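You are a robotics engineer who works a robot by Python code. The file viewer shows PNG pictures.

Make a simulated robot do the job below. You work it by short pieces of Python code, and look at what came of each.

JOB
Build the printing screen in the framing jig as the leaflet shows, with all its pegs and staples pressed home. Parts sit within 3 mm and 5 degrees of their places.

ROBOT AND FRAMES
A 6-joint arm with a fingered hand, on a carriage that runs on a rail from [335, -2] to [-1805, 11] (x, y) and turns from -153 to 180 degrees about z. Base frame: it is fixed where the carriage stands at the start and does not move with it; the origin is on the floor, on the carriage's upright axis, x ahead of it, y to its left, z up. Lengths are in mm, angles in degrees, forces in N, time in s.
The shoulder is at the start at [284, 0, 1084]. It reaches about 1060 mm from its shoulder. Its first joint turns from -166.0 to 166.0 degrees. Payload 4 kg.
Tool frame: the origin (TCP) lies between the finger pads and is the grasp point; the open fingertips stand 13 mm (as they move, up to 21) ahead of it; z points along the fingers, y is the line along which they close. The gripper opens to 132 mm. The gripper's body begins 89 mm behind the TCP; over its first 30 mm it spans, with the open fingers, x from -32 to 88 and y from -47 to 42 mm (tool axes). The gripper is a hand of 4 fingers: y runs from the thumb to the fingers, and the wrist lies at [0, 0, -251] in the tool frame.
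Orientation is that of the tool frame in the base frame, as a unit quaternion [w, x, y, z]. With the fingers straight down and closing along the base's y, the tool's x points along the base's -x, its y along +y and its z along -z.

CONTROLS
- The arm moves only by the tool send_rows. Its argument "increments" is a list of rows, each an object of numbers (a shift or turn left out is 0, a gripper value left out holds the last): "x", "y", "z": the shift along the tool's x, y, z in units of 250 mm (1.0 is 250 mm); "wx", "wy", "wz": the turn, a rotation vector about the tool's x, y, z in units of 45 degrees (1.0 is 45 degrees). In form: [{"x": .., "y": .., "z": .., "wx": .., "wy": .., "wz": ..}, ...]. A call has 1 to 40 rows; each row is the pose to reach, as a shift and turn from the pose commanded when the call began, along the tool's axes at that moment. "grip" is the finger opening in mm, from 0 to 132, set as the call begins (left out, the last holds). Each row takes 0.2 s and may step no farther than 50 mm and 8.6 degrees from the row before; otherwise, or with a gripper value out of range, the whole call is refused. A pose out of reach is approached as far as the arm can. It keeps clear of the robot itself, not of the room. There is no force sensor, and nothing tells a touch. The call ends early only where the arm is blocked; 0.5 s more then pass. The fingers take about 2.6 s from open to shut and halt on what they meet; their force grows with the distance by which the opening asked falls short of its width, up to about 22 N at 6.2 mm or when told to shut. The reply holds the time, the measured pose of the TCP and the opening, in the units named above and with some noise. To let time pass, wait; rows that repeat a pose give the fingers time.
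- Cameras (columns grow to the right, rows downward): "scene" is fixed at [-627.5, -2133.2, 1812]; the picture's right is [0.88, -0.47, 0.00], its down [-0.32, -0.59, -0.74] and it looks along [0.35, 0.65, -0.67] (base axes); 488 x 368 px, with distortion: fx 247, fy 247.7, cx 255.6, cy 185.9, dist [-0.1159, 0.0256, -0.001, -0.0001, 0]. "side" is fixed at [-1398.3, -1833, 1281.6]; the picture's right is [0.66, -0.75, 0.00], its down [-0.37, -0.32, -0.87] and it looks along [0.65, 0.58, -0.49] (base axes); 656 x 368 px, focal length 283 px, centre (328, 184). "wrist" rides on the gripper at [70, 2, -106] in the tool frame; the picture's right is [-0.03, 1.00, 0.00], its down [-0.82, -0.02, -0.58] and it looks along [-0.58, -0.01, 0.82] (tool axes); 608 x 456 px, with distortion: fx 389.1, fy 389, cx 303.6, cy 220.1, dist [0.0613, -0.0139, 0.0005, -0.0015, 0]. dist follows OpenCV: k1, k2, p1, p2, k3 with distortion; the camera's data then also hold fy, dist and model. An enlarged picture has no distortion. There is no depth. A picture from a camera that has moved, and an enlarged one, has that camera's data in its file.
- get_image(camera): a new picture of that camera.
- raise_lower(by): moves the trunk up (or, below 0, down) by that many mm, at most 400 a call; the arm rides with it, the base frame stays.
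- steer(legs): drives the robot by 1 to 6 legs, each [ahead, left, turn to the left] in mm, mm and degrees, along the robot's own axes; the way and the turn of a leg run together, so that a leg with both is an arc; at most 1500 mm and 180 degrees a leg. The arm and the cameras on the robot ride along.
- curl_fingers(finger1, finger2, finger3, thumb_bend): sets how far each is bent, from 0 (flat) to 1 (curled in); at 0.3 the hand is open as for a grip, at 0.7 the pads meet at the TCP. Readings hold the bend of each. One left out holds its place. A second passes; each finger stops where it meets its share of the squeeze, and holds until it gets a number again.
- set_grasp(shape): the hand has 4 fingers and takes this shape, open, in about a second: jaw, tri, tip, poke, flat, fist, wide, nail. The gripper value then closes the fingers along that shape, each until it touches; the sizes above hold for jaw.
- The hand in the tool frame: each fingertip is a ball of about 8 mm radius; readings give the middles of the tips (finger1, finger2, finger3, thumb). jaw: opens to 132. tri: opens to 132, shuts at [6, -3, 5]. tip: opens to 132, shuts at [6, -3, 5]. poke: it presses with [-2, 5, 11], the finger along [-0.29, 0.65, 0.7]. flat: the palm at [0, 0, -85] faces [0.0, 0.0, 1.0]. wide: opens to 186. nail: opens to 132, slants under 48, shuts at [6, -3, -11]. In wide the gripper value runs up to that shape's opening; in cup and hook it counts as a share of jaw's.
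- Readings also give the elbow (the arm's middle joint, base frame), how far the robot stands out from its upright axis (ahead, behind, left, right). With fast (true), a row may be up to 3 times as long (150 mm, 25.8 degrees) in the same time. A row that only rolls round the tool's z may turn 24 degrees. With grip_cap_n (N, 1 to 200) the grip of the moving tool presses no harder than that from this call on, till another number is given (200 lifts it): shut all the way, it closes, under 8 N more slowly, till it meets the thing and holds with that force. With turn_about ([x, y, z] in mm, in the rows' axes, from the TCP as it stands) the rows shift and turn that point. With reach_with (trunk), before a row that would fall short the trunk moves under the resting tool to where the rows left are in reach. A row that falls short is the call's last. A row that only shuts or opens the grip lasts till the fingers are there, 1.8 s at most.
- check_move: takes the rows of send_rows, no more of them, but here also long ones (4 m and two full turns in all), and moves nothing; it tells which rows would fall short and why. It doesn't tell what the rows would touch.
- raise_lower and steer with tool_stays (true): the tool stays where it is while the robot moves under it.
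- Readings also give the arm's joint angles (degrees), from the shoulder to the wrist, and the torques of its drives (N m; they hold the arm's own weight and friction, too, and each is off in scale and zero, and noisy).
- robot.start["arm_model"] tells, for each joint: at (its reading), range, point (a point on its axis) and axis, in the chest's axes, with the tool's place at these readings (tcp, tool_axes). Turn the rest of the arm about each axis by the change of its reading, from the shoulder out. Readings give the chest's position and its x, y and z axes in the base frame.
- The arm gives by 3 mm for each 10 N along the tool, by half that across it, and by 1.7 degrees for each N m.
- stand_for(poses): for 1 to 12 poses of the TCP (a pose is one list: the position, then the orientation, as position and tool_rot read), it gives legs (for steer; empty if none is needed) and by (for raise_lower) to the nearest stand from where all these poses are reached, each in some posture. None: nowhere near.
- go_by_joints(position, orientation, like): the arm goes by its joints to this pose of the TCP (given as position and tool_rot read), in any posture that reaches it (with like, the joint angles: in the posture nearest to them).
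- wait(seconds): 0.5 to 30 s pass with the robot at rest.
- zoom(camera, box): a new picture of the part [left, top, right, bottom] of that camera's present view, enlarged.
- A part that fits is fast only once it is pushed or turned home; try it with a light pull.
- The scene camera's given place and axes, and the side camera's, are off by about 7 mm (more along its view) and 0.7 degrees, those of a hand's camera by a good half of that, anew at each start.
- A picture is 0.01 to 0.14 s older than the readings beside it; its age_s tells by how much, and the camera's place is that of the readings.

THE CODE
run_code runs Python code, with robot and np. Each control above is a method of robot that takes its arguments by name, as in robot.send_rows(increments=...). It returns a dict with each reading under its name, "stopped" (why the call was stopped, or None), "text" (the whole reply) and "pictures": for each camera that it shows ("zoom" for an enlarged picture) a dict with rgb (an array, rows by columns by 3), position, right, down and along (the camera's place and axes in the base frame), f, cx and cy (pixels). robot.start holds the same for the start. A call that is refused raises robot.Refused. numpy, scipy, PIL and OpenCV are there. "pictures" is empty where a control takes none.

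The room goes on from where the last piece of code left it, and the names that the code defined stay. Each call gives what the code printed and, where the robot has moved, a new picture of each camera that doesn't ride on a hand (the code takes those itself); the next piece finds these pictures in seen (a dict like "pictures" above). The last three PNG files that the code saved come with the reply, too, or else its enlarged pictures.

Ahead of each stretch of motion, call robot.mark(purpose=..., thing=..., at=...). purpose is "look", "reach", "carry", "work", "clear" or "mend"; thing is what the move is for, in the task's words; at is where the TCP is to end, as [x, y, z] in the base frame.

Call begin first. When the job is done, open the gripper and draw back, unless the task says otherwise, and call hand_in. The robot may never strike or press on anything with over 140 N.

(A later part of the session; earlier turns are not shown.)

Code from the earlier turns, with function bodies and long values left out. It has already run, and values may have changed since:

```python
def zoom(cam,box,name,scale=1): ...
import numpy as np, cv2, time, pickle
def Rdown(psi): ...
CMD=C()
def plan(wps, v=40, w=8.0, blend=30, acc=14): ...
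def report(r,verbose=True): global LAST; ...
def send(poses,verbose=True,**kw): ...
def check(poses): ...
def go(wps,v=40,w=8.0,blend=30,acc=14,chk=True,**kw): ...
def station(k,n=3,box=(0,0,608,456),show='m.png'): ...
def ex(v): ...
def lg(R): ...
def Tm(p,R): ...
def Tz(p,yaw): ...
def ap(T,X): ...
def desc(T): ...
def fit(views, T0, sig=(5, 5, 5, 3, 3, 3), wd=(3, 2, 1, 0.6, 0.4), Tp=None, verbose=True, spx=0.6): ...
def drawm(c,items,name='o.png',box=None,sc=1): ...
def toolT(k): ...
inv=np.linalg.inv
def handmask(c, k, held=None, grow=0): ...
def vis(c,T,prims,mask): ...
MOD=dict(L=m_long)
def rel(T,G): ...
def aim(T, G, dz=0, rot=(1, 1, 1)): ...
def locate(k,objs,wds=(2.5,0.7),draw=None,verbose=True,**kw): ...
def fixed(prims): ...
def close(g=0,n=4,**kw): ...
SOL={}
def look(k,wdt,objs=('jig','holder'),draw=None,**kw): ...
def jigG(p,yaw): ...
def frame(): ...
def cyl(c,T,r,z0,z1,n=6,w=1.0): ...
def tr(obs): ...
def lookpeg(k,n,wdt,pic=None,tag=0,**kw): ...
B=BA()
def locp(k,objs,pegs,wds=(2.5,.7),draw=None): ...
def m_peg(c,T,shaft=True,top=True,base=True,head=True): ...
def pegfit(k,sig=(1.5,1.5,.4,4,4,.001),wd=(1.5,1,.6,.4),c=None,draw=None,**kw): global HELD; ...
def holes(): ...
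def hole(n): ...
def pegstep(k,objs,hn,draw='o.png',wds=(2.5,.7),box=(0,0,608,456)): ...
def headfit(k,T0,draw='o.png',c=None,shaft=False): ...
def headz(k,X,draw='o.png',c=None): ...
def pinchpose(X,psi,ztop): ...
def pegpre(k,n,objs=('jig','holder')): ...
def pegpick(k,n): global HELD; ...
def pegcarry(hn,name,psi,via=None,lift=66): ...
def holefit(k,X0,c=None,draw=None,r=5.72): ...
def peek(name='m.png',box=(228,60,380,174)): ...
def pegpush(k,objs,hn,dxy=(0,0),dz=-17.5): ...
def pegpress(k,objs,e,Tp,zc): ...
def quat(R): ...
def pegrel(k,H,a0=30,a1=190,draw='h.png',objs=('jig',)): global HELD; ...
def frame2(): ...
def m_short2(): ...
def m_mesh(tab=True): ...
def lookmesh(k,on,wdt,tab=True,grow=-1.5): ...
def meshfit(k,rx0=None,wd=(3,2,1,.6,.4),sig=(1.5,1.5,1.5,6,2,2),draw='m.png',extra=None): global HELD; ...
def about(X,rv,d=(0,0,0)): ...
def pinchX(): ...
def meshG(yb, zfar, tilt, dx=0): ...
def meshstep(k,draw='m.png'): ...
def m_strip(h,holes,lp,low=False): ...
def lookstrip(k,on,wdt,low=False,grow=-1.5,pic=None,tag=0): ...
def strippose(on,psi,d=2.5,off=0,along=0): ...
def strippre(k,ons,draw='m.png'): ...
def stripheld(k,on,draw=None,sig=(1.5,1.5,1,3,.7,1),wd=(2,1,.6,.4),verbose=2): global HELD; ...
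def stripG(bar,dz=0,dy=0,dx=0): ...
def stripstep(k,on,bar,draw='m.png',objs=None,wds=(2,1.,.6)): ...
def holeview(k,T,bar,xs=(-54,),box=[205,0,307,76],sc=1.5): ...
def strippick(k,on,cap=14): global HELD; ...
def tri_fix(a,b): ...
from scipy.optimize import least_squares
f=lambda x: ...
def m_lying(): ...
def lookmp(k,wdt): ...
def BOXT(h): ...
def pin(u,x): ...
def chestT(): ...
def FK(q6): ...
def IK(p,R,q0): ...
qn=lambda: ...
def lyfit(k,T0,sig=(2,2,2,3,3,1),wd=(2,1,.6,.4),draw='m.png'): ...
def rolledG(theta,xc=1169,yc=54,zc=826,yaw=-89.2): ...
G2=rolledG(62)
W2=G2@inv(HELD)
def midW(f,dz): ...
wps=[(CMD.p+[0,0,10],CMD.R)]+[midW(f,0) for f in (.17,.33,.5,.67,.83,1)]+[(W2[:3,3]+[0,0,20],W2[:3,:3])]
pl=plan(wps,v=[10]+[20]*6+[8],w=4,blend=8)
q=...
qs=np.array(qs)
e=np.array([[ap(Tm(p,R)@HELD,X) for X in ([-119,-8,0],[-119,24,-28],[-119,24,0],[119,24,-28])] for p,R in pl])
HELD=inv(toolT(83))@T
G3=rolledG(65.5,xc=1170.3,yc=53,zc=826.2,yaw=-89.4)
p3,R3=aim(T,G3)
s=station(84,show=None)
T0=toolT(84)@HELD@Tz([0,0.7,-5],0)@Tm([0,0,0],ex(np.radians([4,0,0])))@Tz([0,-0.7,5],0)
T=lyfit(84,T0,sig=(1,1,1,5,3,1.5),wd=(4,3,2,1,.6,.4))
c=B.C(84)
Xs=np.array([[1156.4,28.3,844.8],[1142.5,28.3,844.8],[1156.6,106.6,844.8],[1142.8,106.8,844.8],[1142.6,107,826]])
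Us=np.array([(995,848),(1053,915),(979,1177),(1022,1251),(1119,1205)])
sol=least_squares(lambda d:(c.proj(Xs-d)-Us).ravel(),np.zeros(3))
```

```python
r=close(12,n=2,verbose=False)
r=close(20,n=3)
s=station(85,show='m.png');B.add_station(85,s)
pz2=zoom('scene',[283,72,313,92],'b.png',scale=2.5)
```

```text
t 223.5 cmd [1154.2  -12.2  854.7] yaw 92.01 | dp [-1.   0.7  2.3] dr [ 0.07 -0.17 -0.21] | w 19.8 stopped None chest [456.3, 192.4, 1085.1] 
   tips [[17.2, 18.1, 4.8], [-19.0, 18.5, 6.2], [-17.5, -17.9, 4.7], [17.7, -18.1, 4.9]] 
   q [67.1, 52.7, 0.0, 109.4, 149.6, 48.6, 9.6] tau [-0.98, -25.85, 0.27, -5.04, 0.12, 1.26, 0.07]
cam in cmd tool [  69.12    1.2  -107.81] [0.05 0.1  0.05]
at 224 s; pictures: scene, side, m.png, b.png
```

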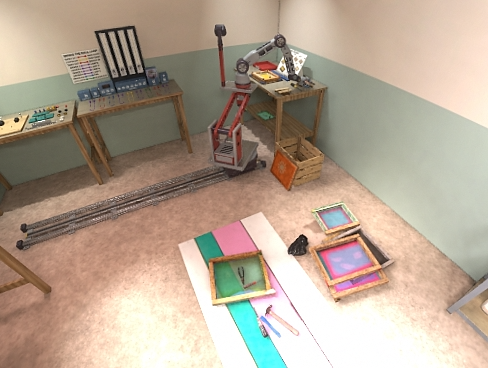

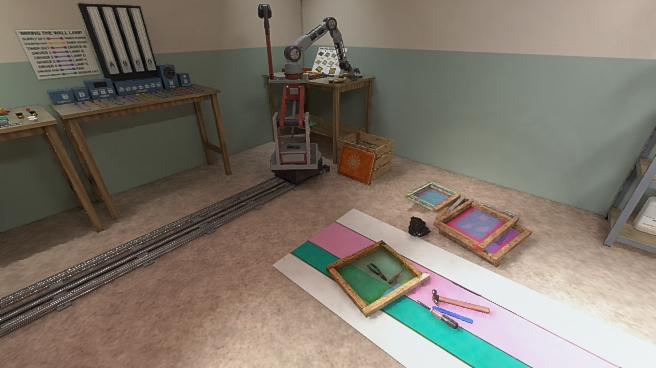

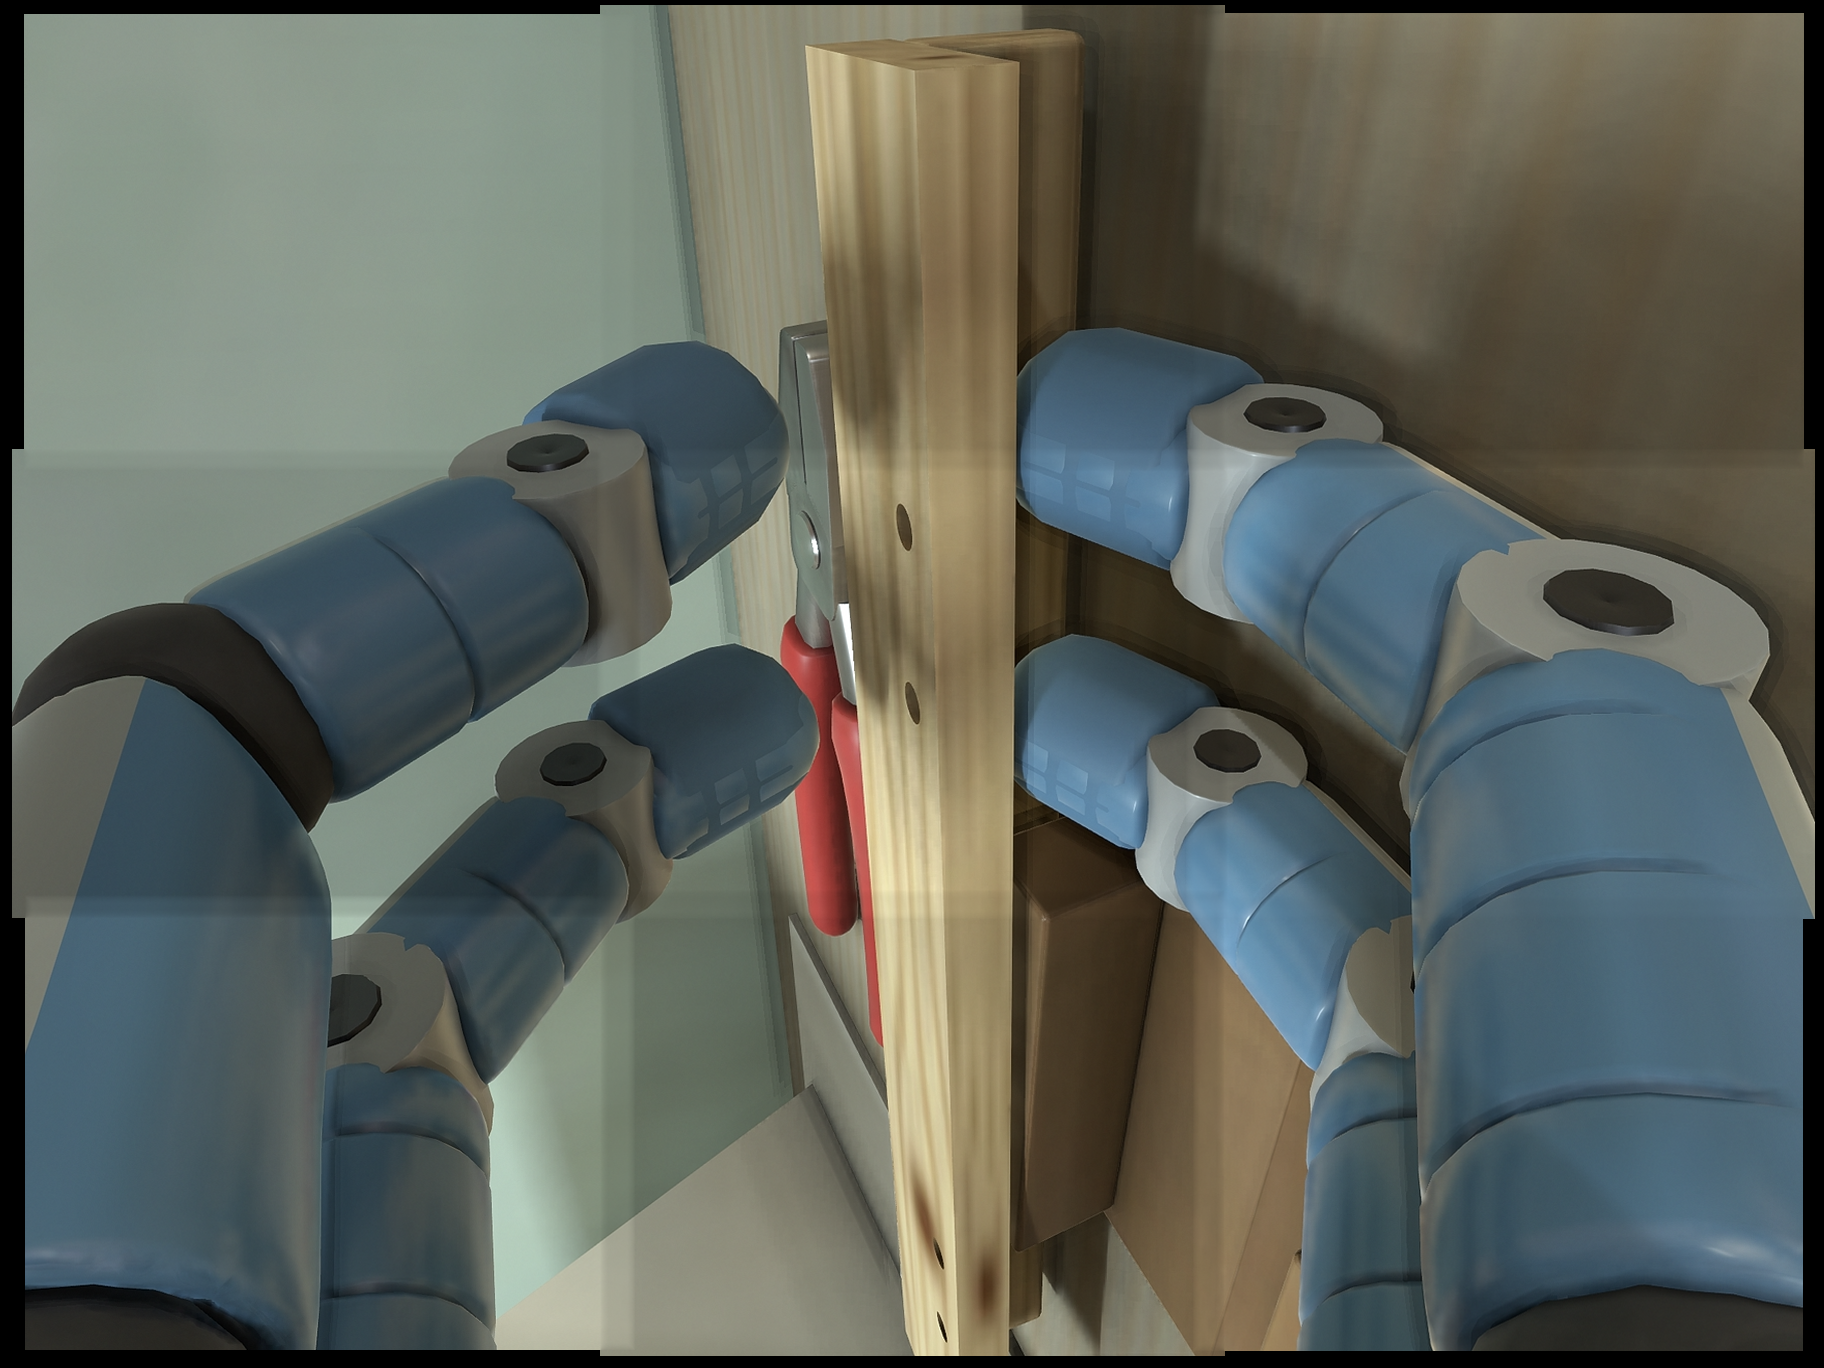

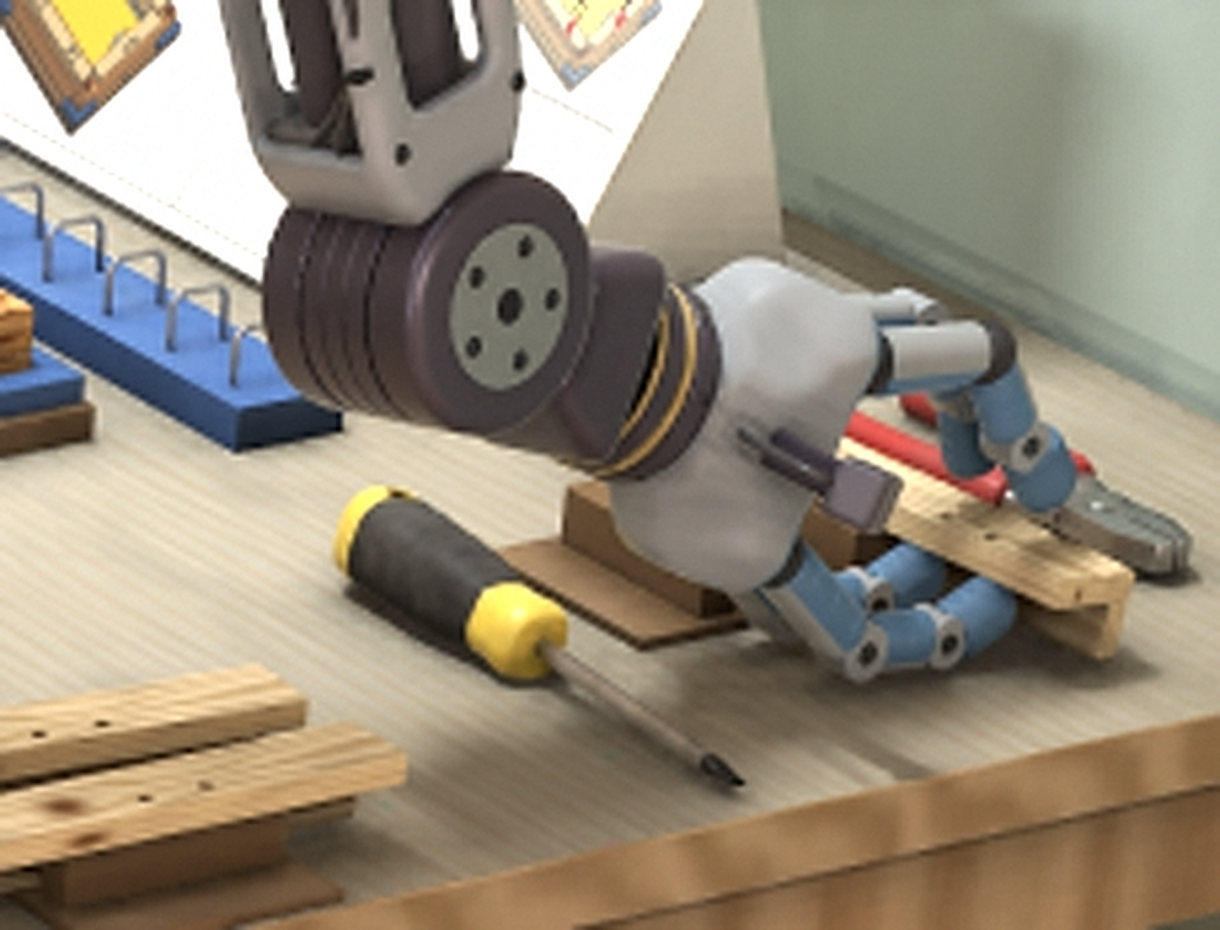

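```python
import inspect
print(np.round(qn(),1)); print({k:LAST[k] for k in LAST if k not in ('text','pictures')})
p0=CMD.p.copy();R0=CMD.R.copy()
wps=[(p0+[-22,0,1],R0)]
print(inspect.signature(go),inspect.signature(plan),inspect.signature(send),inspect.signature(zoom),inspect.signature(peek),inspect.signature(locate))
print(B.obj.keys())
print({k:(len(v[0]),v[1],v[2]) for k,v in SOL.items()})
a=robot.get_image(camera='wrist')
from PIL import Image
Image.fromarray(a['pictures']['wrist']['rgb']).save('w.png')
```

```text
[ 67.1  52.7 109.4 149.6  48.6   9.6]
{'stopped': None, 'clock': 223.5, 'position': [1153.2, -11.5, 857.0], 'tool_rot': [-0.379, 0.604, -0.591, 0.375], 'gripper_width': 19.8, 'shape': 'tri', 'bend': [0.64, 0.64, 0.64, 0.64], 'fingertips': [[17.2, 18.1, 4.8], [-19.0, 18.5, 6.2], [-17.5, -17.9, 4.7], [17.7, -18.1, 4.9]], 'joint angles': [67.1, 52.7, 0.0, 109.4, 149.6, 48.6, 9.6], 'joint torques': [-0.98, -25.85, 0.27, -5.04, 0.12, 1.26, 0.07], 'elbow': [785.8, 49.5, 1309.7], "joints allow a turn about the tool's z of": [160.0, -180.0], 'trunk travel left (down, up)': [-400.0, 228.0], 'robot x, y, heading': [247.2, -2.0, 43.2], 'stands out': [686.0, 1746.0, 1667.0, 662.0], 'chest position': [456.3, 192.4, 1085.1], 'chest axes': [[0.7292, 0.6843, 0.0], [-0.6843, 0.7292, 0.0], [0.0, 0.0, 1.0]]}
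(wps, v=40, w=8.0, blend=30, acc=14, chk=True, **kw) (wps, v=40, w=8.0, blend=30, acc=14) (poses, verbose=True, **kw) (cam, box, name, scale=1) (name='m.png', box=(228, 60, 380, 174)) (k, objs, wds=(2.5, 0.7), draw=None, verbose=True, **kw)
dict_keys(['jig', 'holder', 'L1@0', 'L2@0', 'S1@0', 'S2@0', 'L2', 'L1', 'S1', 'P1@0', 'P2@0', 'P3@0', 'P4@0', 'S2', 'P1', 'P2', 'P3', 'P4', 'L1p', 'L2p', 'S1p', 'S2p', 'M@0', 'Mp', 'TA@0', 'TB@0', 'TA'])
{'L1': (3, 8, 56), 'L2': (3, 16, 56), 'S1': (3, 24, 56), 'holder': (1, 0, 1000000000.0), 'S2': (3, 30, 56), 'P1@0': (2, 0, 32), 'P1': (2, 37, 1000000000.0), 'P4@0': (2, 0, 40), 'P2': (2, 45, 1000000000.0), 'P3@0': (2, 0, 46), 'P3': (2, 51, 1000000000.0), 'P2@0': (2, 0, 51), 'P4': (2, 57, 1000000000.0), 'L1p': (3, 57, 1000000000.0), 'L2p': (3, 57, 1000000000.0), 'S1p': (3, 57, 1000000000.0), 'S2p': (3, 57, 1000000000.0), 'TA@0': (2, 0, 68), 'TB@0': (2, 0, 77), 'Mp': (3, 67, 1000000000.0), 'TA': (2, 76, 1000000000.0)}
at 224 s; pictures: w.png
```

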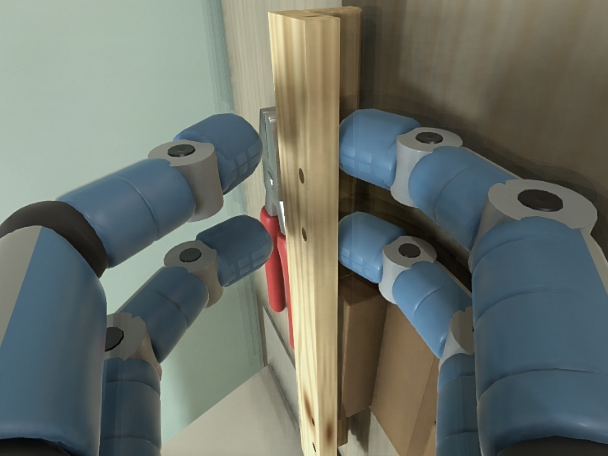

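```python
p0=CMD.p.copy();R0=CMD.R.copy()
Rv=Rdown(90.6)
def slerp(Ra,Rb,t): return ex(t*lg(Rb@Ra.T))@Ra
wps=[(p0+[-25,0,0.5],R0),(p0+[-28,0,35],R0),(np.array([1140,20,925.]),slerp(R0,Rv,.5)),(np.array([1156,55,905.]),Rv)]
ps=plan(wps,v=16,w=4,blend=10)
print(len(ps))
q=qn()
for p,R in ps:
    q=IK(p,R,q);print(np.round(p),np.round(q,1))
print(check(ps))
```

```text
21
[1146.  -12.  855.] [ 67.5  52.4 110.7 149.4  49.4   9.1]
[1131.  -12.  858.] [ 68.2  51.4 113.2 149.2  50.7   8.3]
[1128.  -12.  872.] [ 68.4  49.3 114.4 148.6  50.    8.9]
[1127.  -11.  887.] [ 68.2  46.9 114.9 147.7  47.3  10.3]
[1128.   -7.  895.] [ 67.3  44.6 114.3 146.   40.9  13.2]
[1130.   -3.  899.] [ 66.4  42.9 113.1 143.5  34.7  16.7]
[1132.    0.  904.] [ 65.4  41.5 111.7 139.6  28.6  21.6]
[1133.    4.  908.] [ 64.5  40.3 109.9 133.1  22.7  29. ]
[1135.    8.  912.] [ 63.6  39.5 107.8 121.8  17.4  41. ]
[1137.   12.  916.] [ 62.7  38.9 105.4 102.   13.3  61.6]
[1138.   16.  920.] [ 61.8  38.7 102.8  72.4  12.   91.9]
[1140.   20.  922.] [ 60.9  38.9  99.9  45.3  14.  119.7]
[1142.   24.  922.] [ 60.   39.5  96.8  28.2  18.  137.3]
[1144.   28.  921.] [ 59.1  40.6  93.5  18.2  22.9 147.7]
[1145.   32.  918.] [ 58.3  41.9  89.9  12.1  28.2 154.3]
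[1147.   36.  916.] [ 57.5  43.5  86.2   8.   33.8 158.8]
[1149.   40.  913.] [ 56.7  45.3  82.2   5.2  39.5 162. ]
[1151.   44.  911.] [ 56.   47.3  77.9   3.2  45.4 164.4]
[1153.   49.  909.] [ 55.3  49.6  73.3   1.7  51.4 166.2]
[1155.   53.  906.] [ 54.6  52.1  68.4   0.5  57.5 167.6]
[1156.   55.  905.] [ 54.3  53.6  65.5  -0.   60.9 168.3]
every row is in reach
fingertips at the last pose, as now bent (base frame): [[1137.0, 37.0, 901.0], [1136.0, 73.0, 900.0], [1172.0, 73.0, 901.0], [1173.0, 37.0, 901.0]]
at 224 s; pictures: scene, side
```

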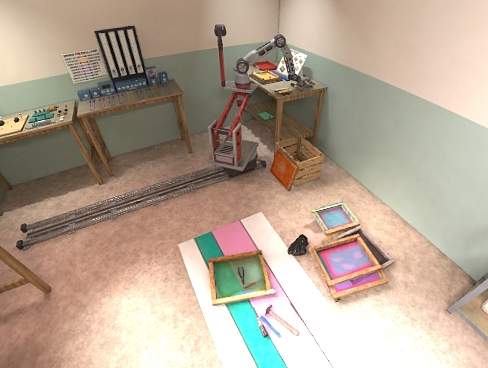

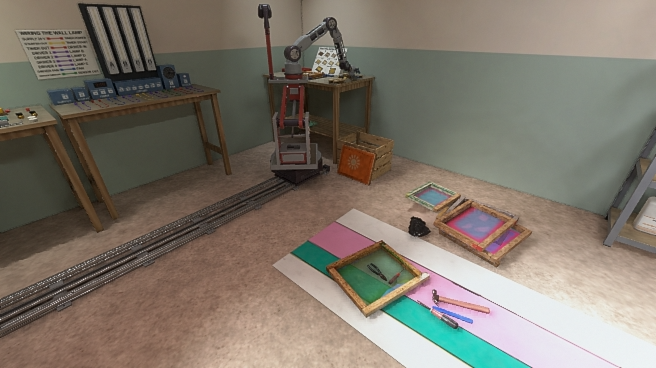

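```python
robot.mark(purpose="mend",thing="second long strip",at=[1129,-12,856])
r=go([(p0+[-25,0,0.5],R0)],v=6,w=4,acc=4)
peek('m.png',box=(0,0,608,456))
```

```text
t 224.9 cmd [1129.2  -12.2  855.2] yaw 92.01 | dp [-1.4 -0.1  3.2] dr [ 0.07 -0.17 -0.21] | w 19.8 stopped None chest [456.3, 192.3, 1085.2] 
   tips [[17.2, 18.1, 4.8], [-19.0, 18.5, 6.2], [-17.5, -17.9, 4.7], [17.7, -18.1, 4.9]] 
   q [68.4, 51.3, 0.0, 113.7, 149.4, 51.3, 8.0] tau [-0.8, -24.8, 0.03, -4.45, -0.01, 1.26, 0.03]
at 225 s; pictures: scene, side, m.png
```

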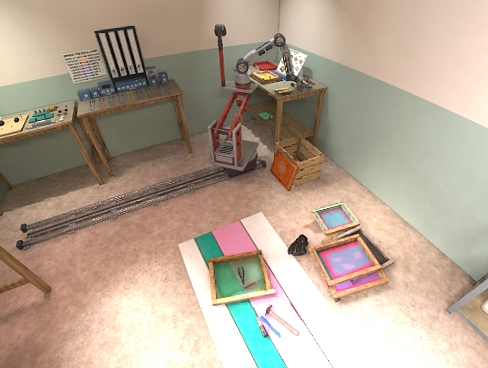

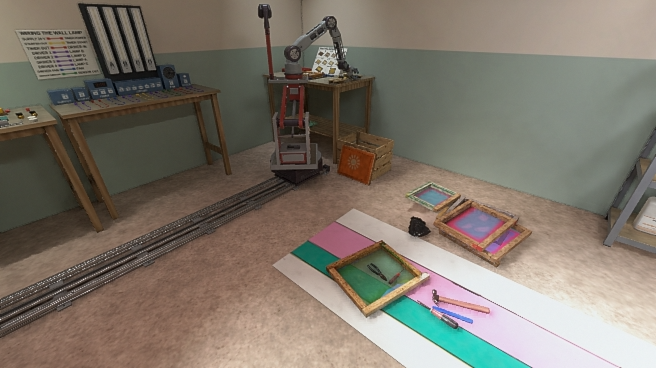

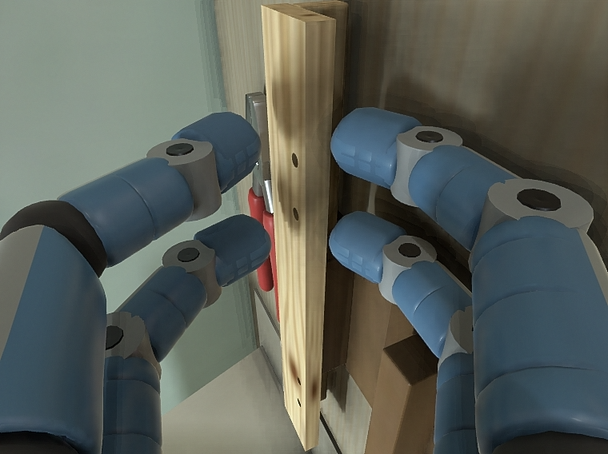

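```python
s=station(86,show=None);B.add_station(86,s)
c=B.C(86)
T0=Tz([1148,55,853.9],-89.4)
mk=handmask(c,86,None,grow=-3)
pr=vis(c,T0,fixed(MOD['T']()),mk)
T=fit([(c,pr)],T0,sig=(6,6,3,5,2,3),wd=(8,5,3,2,1,.6),verbose=2)
drawm(c,[(T,pr)],'m.png');print(desc(T))
print(ap(toolT(86),np.array(LAST['fingertips'])))
```

```text
cam in cmd tool [  69.94   -0.26 -107.98] [0.09 0.15 0.15]
p [1147.61   55.31  852.25] rpy [ -1.05   0.74 -88.19] | n 223 med px 1.39 inl 0.53 sd [0.18 0.11 0.08 0.05 0.12 0.11]
   per prim [(20, 0.2), (19, -0.2), (18, -0.9), (17, 0.5), (69, -0.2), (56, 0.1), (12, -1.7), (12, 0.9)]
p [1147.61   55.31  852.25] rpy [ -1.05   0.74 -88.19]
[[1125.56  -30.09  839.54]
 [1125.98    6.12  838.39]
 [1140.36    5.05  871.88]
 [1141.29  -30.13  872.15]]
at 225 s; pictures: m.png
```

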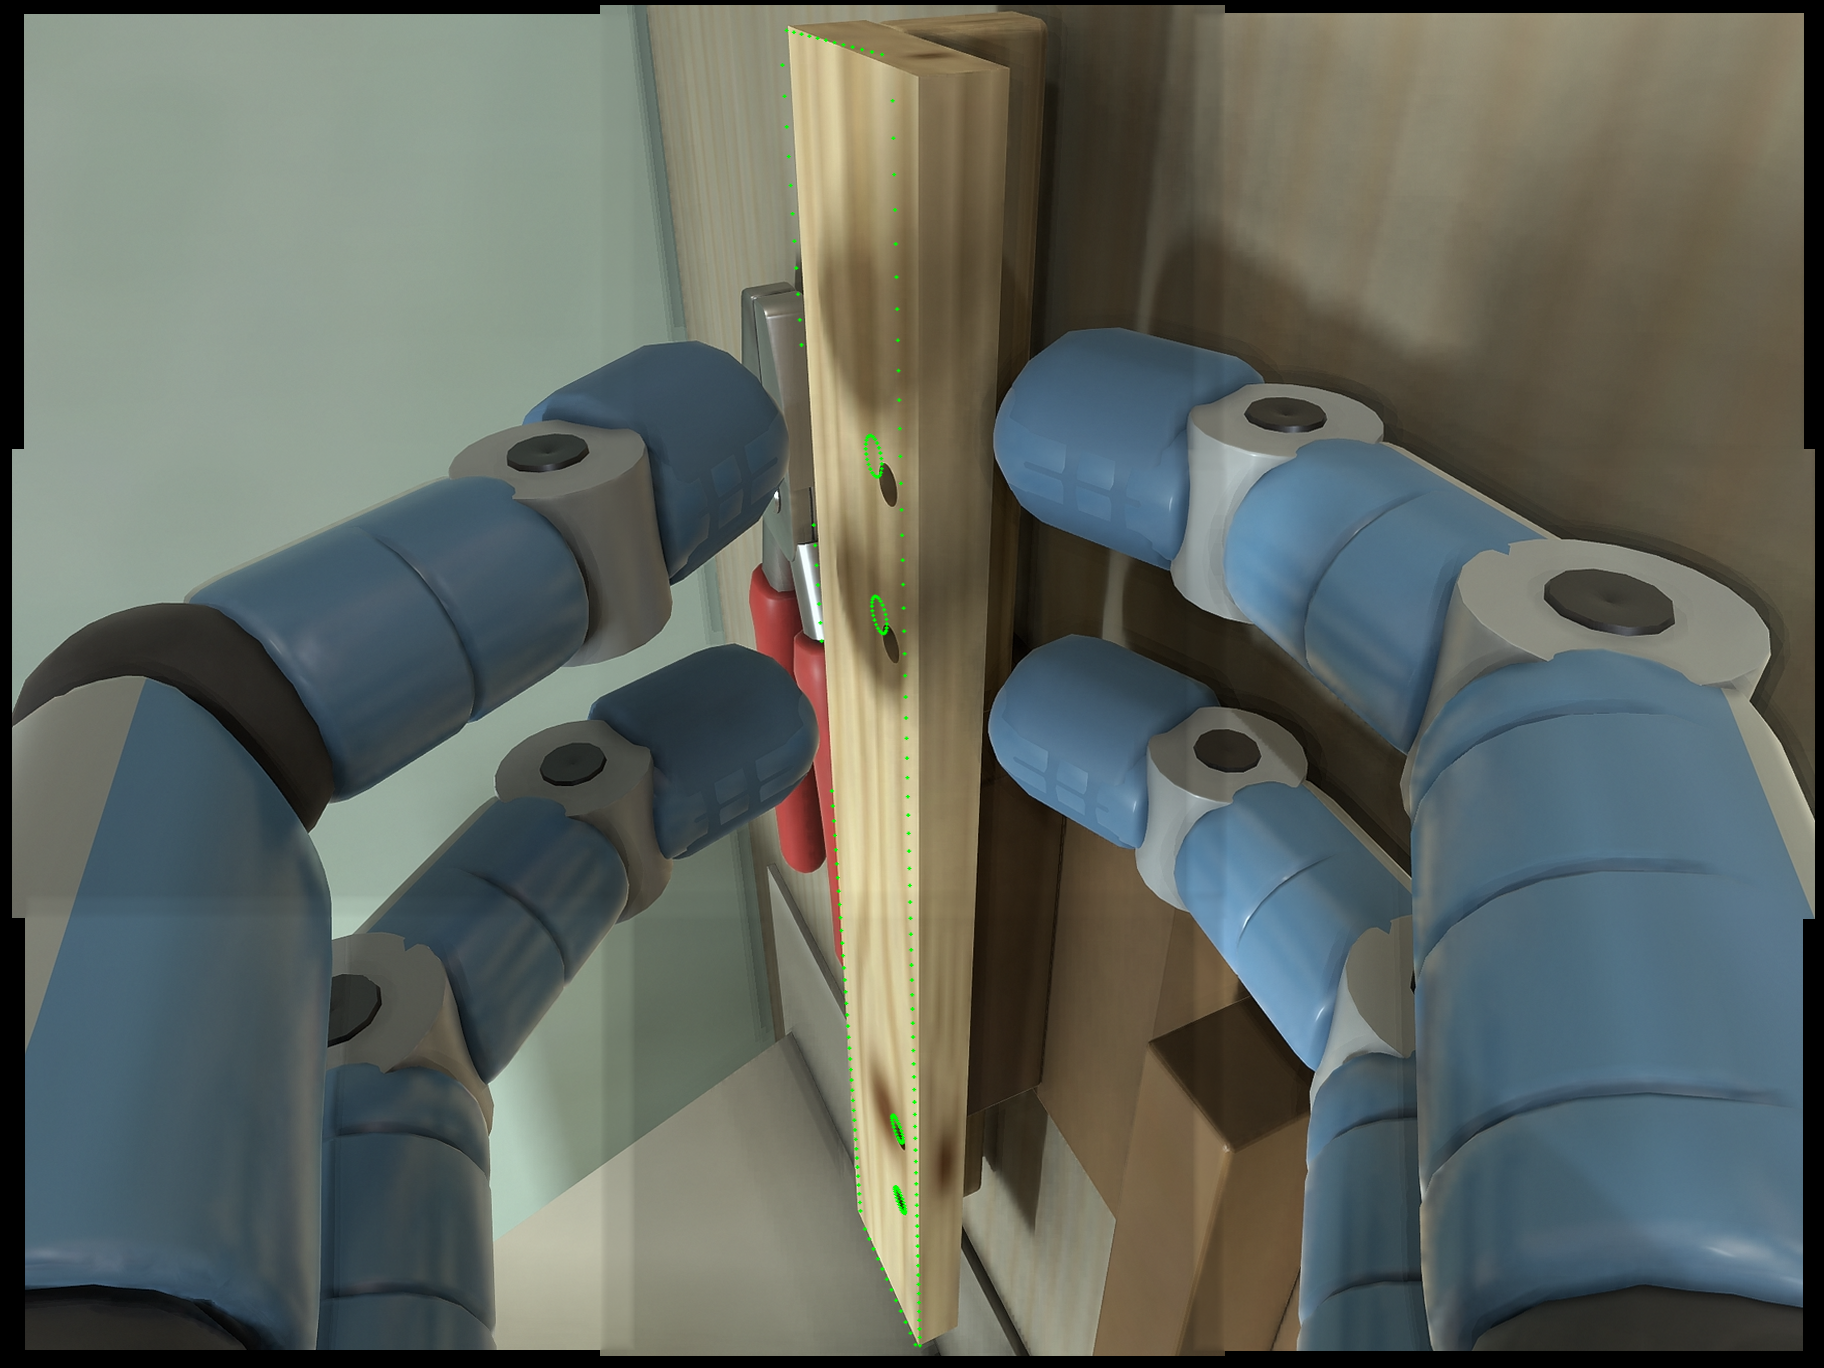

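```python
print([a for a in dir(c) if not a.startswith('_')], c.rgb.shape if hasattr(c,'rgb') else None)
```

```text
['R', 'cx', 'cy', 'f', 'onplane', 'onz', 'p', 'proj', 'rays', 'rect', 'rgb', 'top'] (1368, 1824, 3)
at 225 s; pictures: none, as the robot has not moved
```

```python
from scipy.optimize import least_squares
X=np.array([[119.1,-8,0],[119.1,24.2,0],[119.1,-8,-9],[-119.1,-8,0],[-119.1,24.2,0],[76,0,0],[54,0,0],[-54,0,0],[-76,0,0],[-119.1,-8,-9]])
U=np.array([[919,75],[789,26],[1009,68],[919,1345],[858,1213],[888,485],[891,643],[899,1138],[900,1203],[958,1327]])
def f(v):
    T=Tm(v[:3],ex(v[3:])@T0[:3,:3]);return (c.proj(ap(T,X))[...,:2]-U).ravel()
r_=least_squares(f,np.r_[T0[:3,3],0,0,0]);T=Tm(r_.x[:3],ex(r_.x[3:])@T0[:3,:3]);print(desc(T),np.round(r_.fun,1))
T=fit([(c,pr)],T,sig=(6,6,3,5,2,3),wd=(1,.6),verbose=2);print(desc(T))
```

```text
p [1143.31   55.18  853.12] rpy [ -0.12   0.15 -90.94] [-0.4  0.9 -0.8  0.   0.8 -0.5 -0.2  2.5 -0.4 -2.1  0.2 -0.5 -0.1  0.3  0.5 -1.4  0.6 -0.6 -0.4  0.9]
p [1143.29   55.06  853.21] rpy [ -0.02   0.09 -91.08] | n 247 med px 0.06 inl 1.00 sd [0.08 0.05 0.03 0.02 0.06 0.05]
   per prim [(24, 0.1), (24, 0.1), (24, 0.1), (24, 0.0), (71, -0.0), (56, 0.0), (12, -0.1), (12, 0.0)]
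p [1143.29   55.06  853.21] rpy [ -0.02   0.09 -91.08]
at 225 s; pictures: none, as the robot has not moved
```

```python
B.obj['TB@1']=dict(T=Tz([1143.3,55.1,853.9],-91.08),lev=('bartop',2,1.5))
print(B.obj['TB@0'].keys(), B.obj['TB@0'].get('lev'))
SOL['TB@1']=(BOXT(119.1),86,1e9)
B.cam.pop(86)
p1=CMD.p.copy();R0=CMD.R.copy()
pg,Rv=strippose('TB@1',88.9,d=0)
print(pg,desc(Tm(pg,Rv)))
wps=[(p1+[-9,0,4],R0),(p1+[-10,0,36],R0),(np.array([1135,20,925.]),slerp(R0,Rv,.5)),(pg+[0,0,26],Rv)]
ps=plan(wps,v=16,w=4,blend=6)
q=qn()
for p,R in ps:
    q=IK(p,R,q);print(np.round(p),np.round(q,1))
```

```text
dict_keys(['T', 'lev']) ('bartop', 1.6, 1.5)
[1151.4    54.95  858.5 ] p [1151.4    54.95  858.5 ] rpy [-180.     0.   -91.1]
[1122.  -12.  859.] [ 68.6  50.8 114.8 149.1  51.6   7.8]
[1120.  -12.  874.] [ 68.7  48.7 115.7 148.5  50.7   8.5]
[1120.  -12.  890.] [ 68.6  46.5 116.2 147.8  48.7   9.8]
[1121.   -8.  896.] [ 67.7  44.2 115.6 146.4  42.2  12.5]
[1123.   -4.  900.] [ 66.7  42.5 114.4 144.2  36.   15.8]
[1125.   -0.  904.] [ 65.7  41.1 113.  140.8  29.7  20.4]
[1127.    4.  908.] [ 64.8  39.9 111.2 135.   23.7  27.2]
[1129.    8.  912.] [ 63.8  39.  109.1 125.   18.1  38.2]
[1131.   12.  916.] [ 62.8  38.4 106.7 106.8  13.6  57.3]
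[1133.   15.  920.] [ 61.9  38.1 104.1  77.3  11.6  87.5]
[1135.   19.  923.] [ 61.   38.3 101.2  47.8  13.3 117.8]
[1137.   23.  921.] [ 60.1  39.1  98.1  29.5  17.  136.7]
[1139.   28.  916.] [ 59.2  40.4  94.8  19.   21.5 147.9]
[1141.   32.  911.] [ 58.4  41.9  91.4  12.5  26.6 155. ]
[1142.   36.  907.] [ 57.6  43.6  87.7   8.2  31.9 159.8]
[1144.   40.  902.] [ 56.8  45.6  83.8   5.3  37.5 163.2]
[1146.   44.  897.] [ 56.1  47.7  79.6   3.2  43.1 165.7]
[1148.   48.  892.] [ 55.4  50.1  75.1   1.6  49.  167.7]
[1150.   53.  887.] [ 54.7  52.8  70.3   0.5  54.9 169.2]
[1151.   55.  884.] [ 54.4  54.3  67.4  -0.   58.2 169.9]
at 225 s; pictures: none, as the robot has not moved
```

```python
pg,Rv=strippose('TB@1',89.4,d=0)
robot.mark(purpose="mend",thing="second long strip",at=[float(x) for x in np.round(pg+[0,0,26])])
r=go([(p1+[-9,0,4],R0),(p1+[-10,0,36],R0)],v=16,w=4,blend=6)
r=go([(np.array([1135,20,922.]),slerp(R0,Rv,.5)),(pg+[0,0,24],Rv)],v=16,w=4,blend=20,grip=43)
strippre(87,['TB@1'])
```

```text
t 226.2 cmd [1119.2  -12.2  891.2] yaw 92.01 | dp [-1.9  1.9  1.9] dr [ 0.07 -0.17 -0.21] | w 19.8 stopped None chest [456.3, 192.4, 1085.1] 
   tips [[17.2, 18.1, 4.8], [-19.0, 18.5, 6.2], [-17.5, -17.9, 4.7], [17.7, -18.1, 4.9]] 
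   q [68.7, 46.2, 0.0, 116.7, 148.1, 49.5, 9.5] tau [-0.47, -23.57, 0.07, -4.87, 0.03, 1.22, 0.05]
t 230.2 cmd [1151.4   54.9  882.5] yaw 89.40 | dp [-0.9  0.8  1. ] dr [ 0.08 -0.24 -0.21] | w 42.6 stopped None chest [456.3, 192.4, 1085.2] 
   tips [[18.1, 30.4, 4.5], [-18.5, 29.4, 6.3], [-18.1, -29.4, 4.6], [17.1, -30.9, 5.6]] 
   q [54.4, 54.0, 0.0, 68.0, 0.1, 57.6, 169.5] tau [-0.9, -29.15, 0.11, -8.2, -0.04, 0.04, 0.03]
cam in cmd tool [  71.09    3.85 -108.1 ] [ 0.26 -0.03  0.27]
87 -rep [ 0.25  0.8  -0.35] [-0.01 -0.   -0.  ] -read [-0.4  -1.3   0.59]  tool-cmd [-1.3  -0.54  1.59] [ 0.02 -0.26 -0.27]
('TB@1', 87, 0) [(24, 0.1), (24, 0.0), (13, -0.0), (52, 0.0), (52, -0.0), (12, 0.1)]
['p [1143.59   54.47  853.78] rpy [ -0.     0.   -91.13]'] 
in tool p [ 0.08 -1.45 30.31] rpy [179.74   0.02   0.26]
at 230 s; pictures: scene, side, m.png
```

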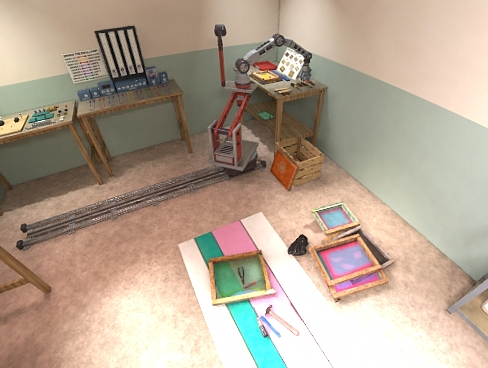

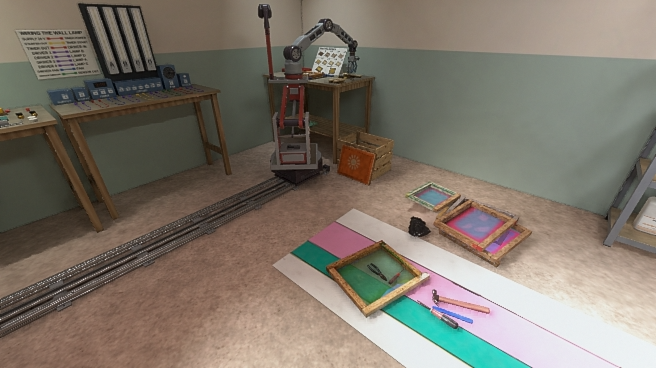

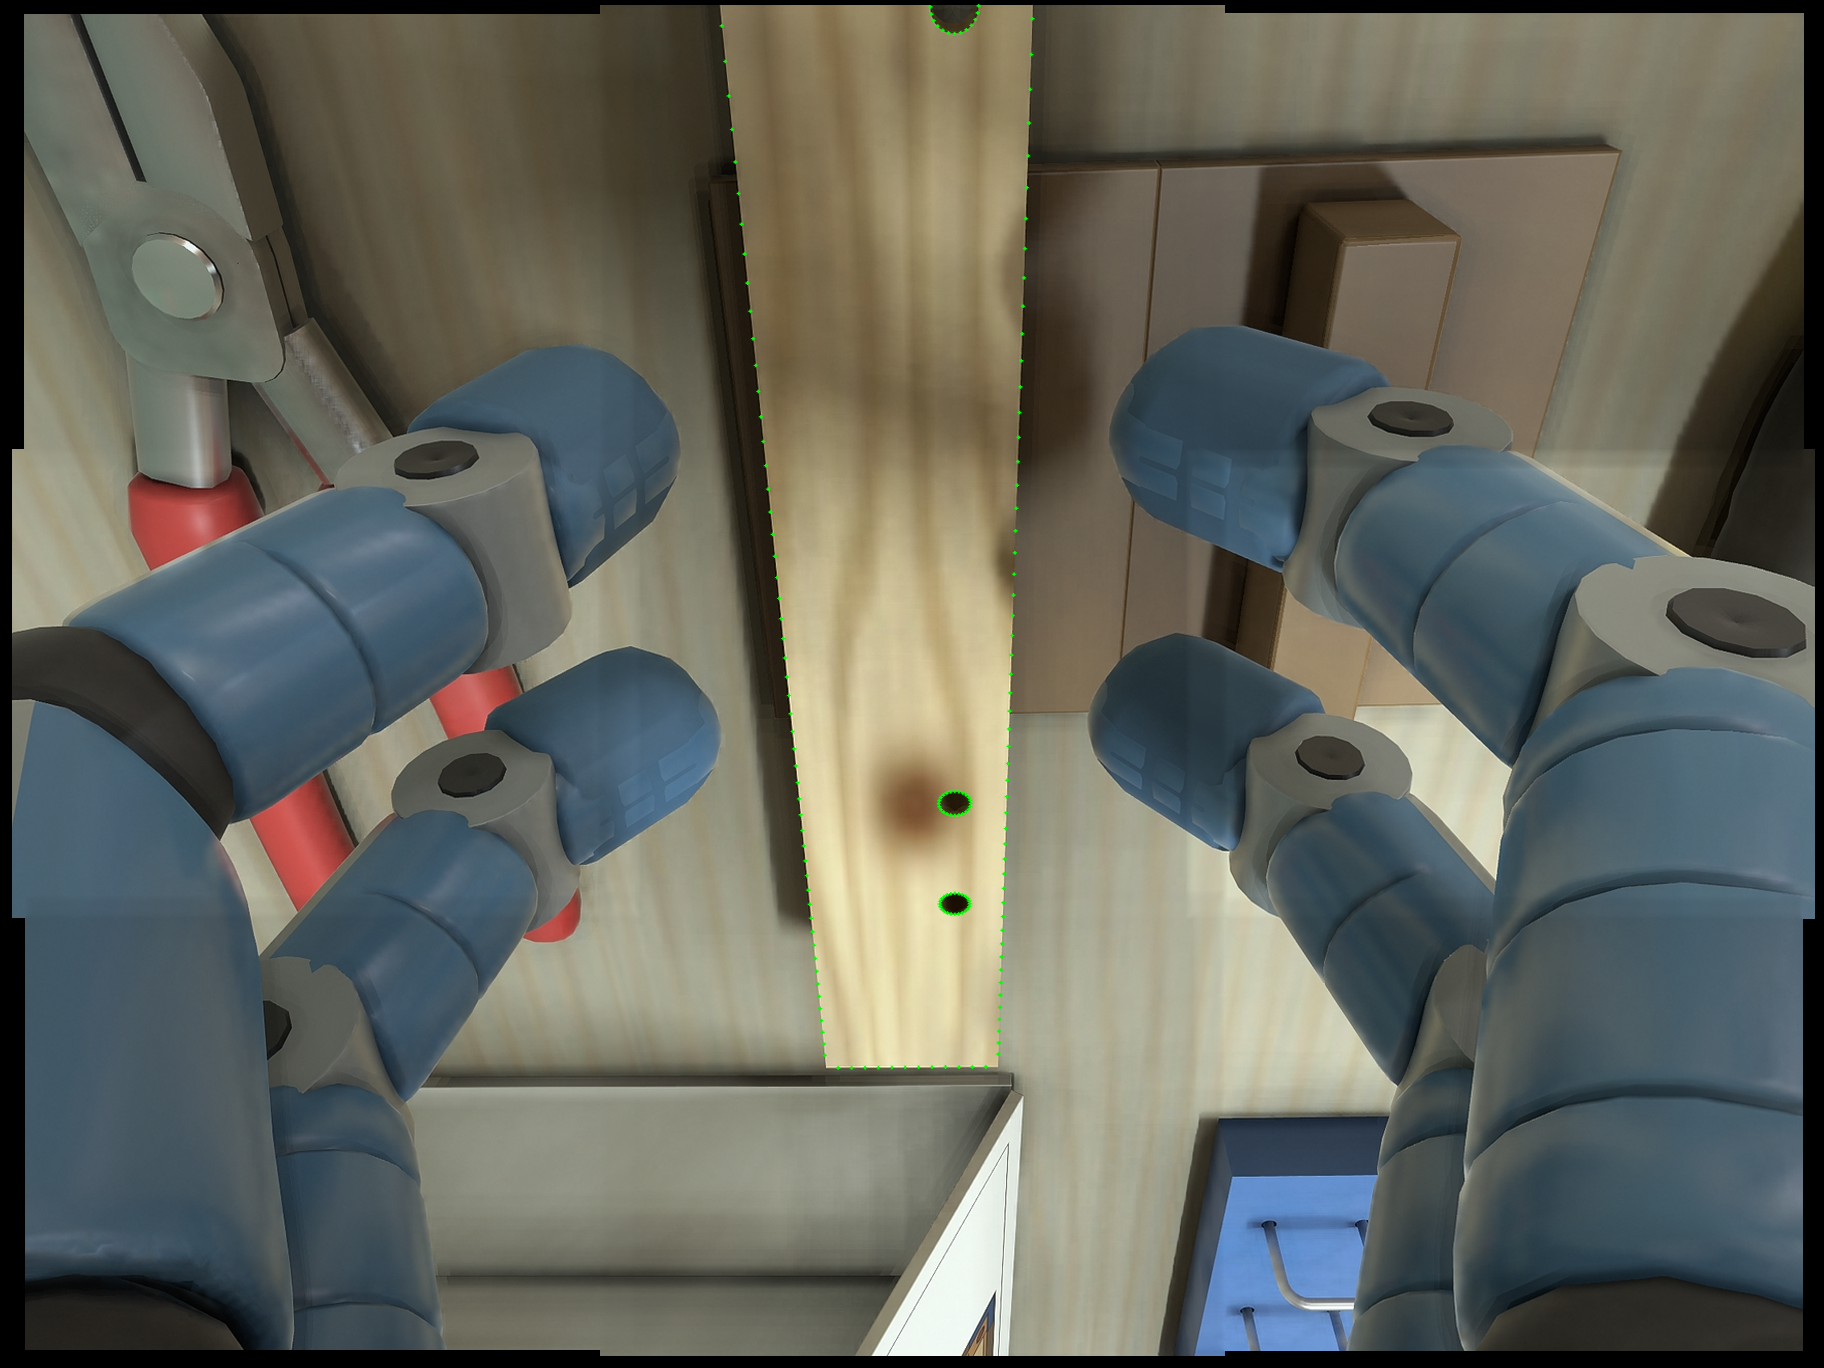

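```python
pt=CMD.p+[1.4,0,-29.2]
robot.mark(purpose="reach",thing="second long strip",at=[float(x) for x in np.round(pt)])
r=go([(pt,CMD.R)],v=14,w=4,acc=6)
strippre(88,['TB@1'],draw=None)
```

```text
t 231.4 cmd [1152.8   54.9  853.3] yaw 89.40 | dp [-2.   1.1  1.6] dr [ 0.08 -0.41 -0.21] | w 42.6 stopped None chest [456.3, 192.4, 1085.1] 
   tips [[18.1, 30.4, 4.5], [-18.5, 29.4, 6.3], [-18.1, -29.4, 4.6], [17.1, -30.9, 5.6]] 
   q [54.4, 56.3, 0.0, 68.4, 0.2, 55.0, 169.5] tau [-0.91, -30.17, 0.05, -7.76, -0.01, -0.03, 0.07]
cam in cmd tool [  69.2     5.07 -108.4 ] [ 0.35 -0.04  0.28]
88 -rep [ 0.35 -0.13 -0.73] [ 0.01 -0.01  0.02] -read [-0.24 -0.58 -0.06]  tool-cmd [-2.24  0.47  1.54] [ 0.04 -0.35 -0.26]
('TB@1', 88, 0) [(24, 0.1), (24, -0.0), (19, -0.1), (53, 0.0), (49, -0.0), (12, -0.2)]
['p [1143.47   54.78  854.25] rpy [ -0.     0.   -91.16]'] 
in tool p [ 0.79 -1.02  0.59] rpy [179.65   0.05   0.29]
at 231 s; pictures: scene, side, 1267_zoom.png, 1268_zoom.png, 1269_zoom.png
```

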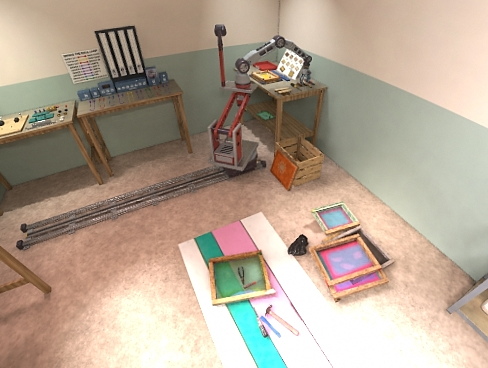

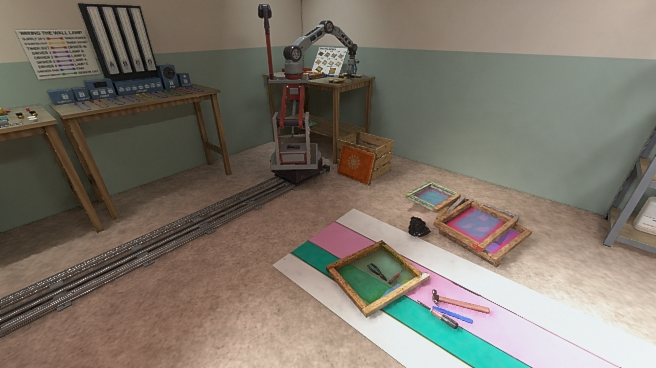

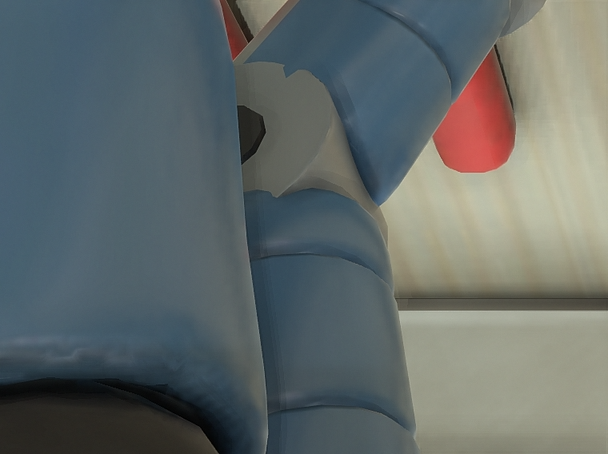

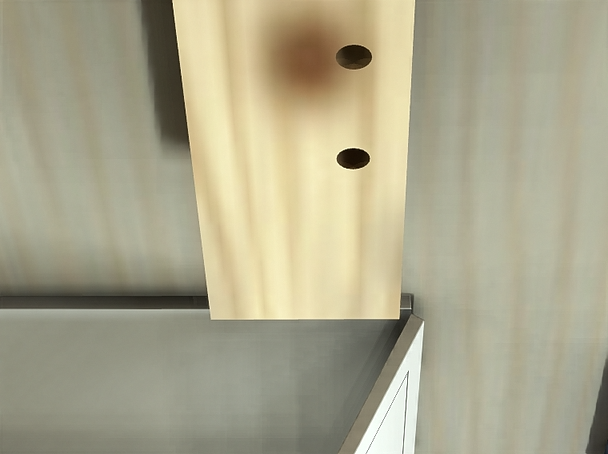

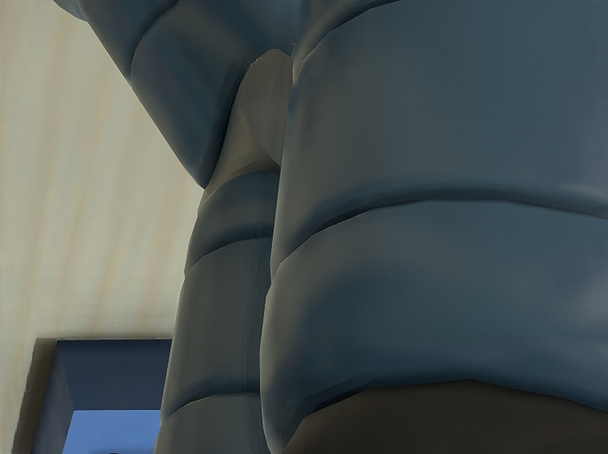

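```python
T=strippick(89,'TB@1',cap=14)
```

```text
t 232.9 cmd [1152.8   54.9  853.3] yaw 89.40 | dp [-2.1  1.1  1.5] dr [ 0.08 -0.41 -0.21] | w 26.4 stopped None chest [456.4, 192.4, 1085.1] 
   tips [[17.9, 21.3, 5.2], [-18.1, 20.1, 5.6], [-18.1, -21.9, 4.5], [18.0, -19.8, 5.2]] 
   q [54.4, 56.3, 0.0, 68.4, 0.2, 55.0, 169.5] tau [-1.03, -30.03, -0.02, -8.14, -0.06, 0.04, 0.08]
cam in cmd tool [  69.21    5.17 -108.3 ] [ 0.36 -0.04  0.28]
p [1150.59   54.66  854.68] rpy [ -0.21   0.16 -93.46] | n 161 med px 0.06 inl 1.00 sd [0.01 0.03 0.08 0.05 0.26 0.01]
   per prim [(24, 0.1), (24, 0.0), (21, -0.0), (40, 0.0), (40, -0.0), (12, -0.1)]
p [1142.51   55.15  854.71] rpy [ -0.21   0.16 -93.46] held p [ 0.75 -0.04  0.16] rpy [179.43  -0.1    2.6 ]
at 233 s; pictures: scene, side, m.png
```

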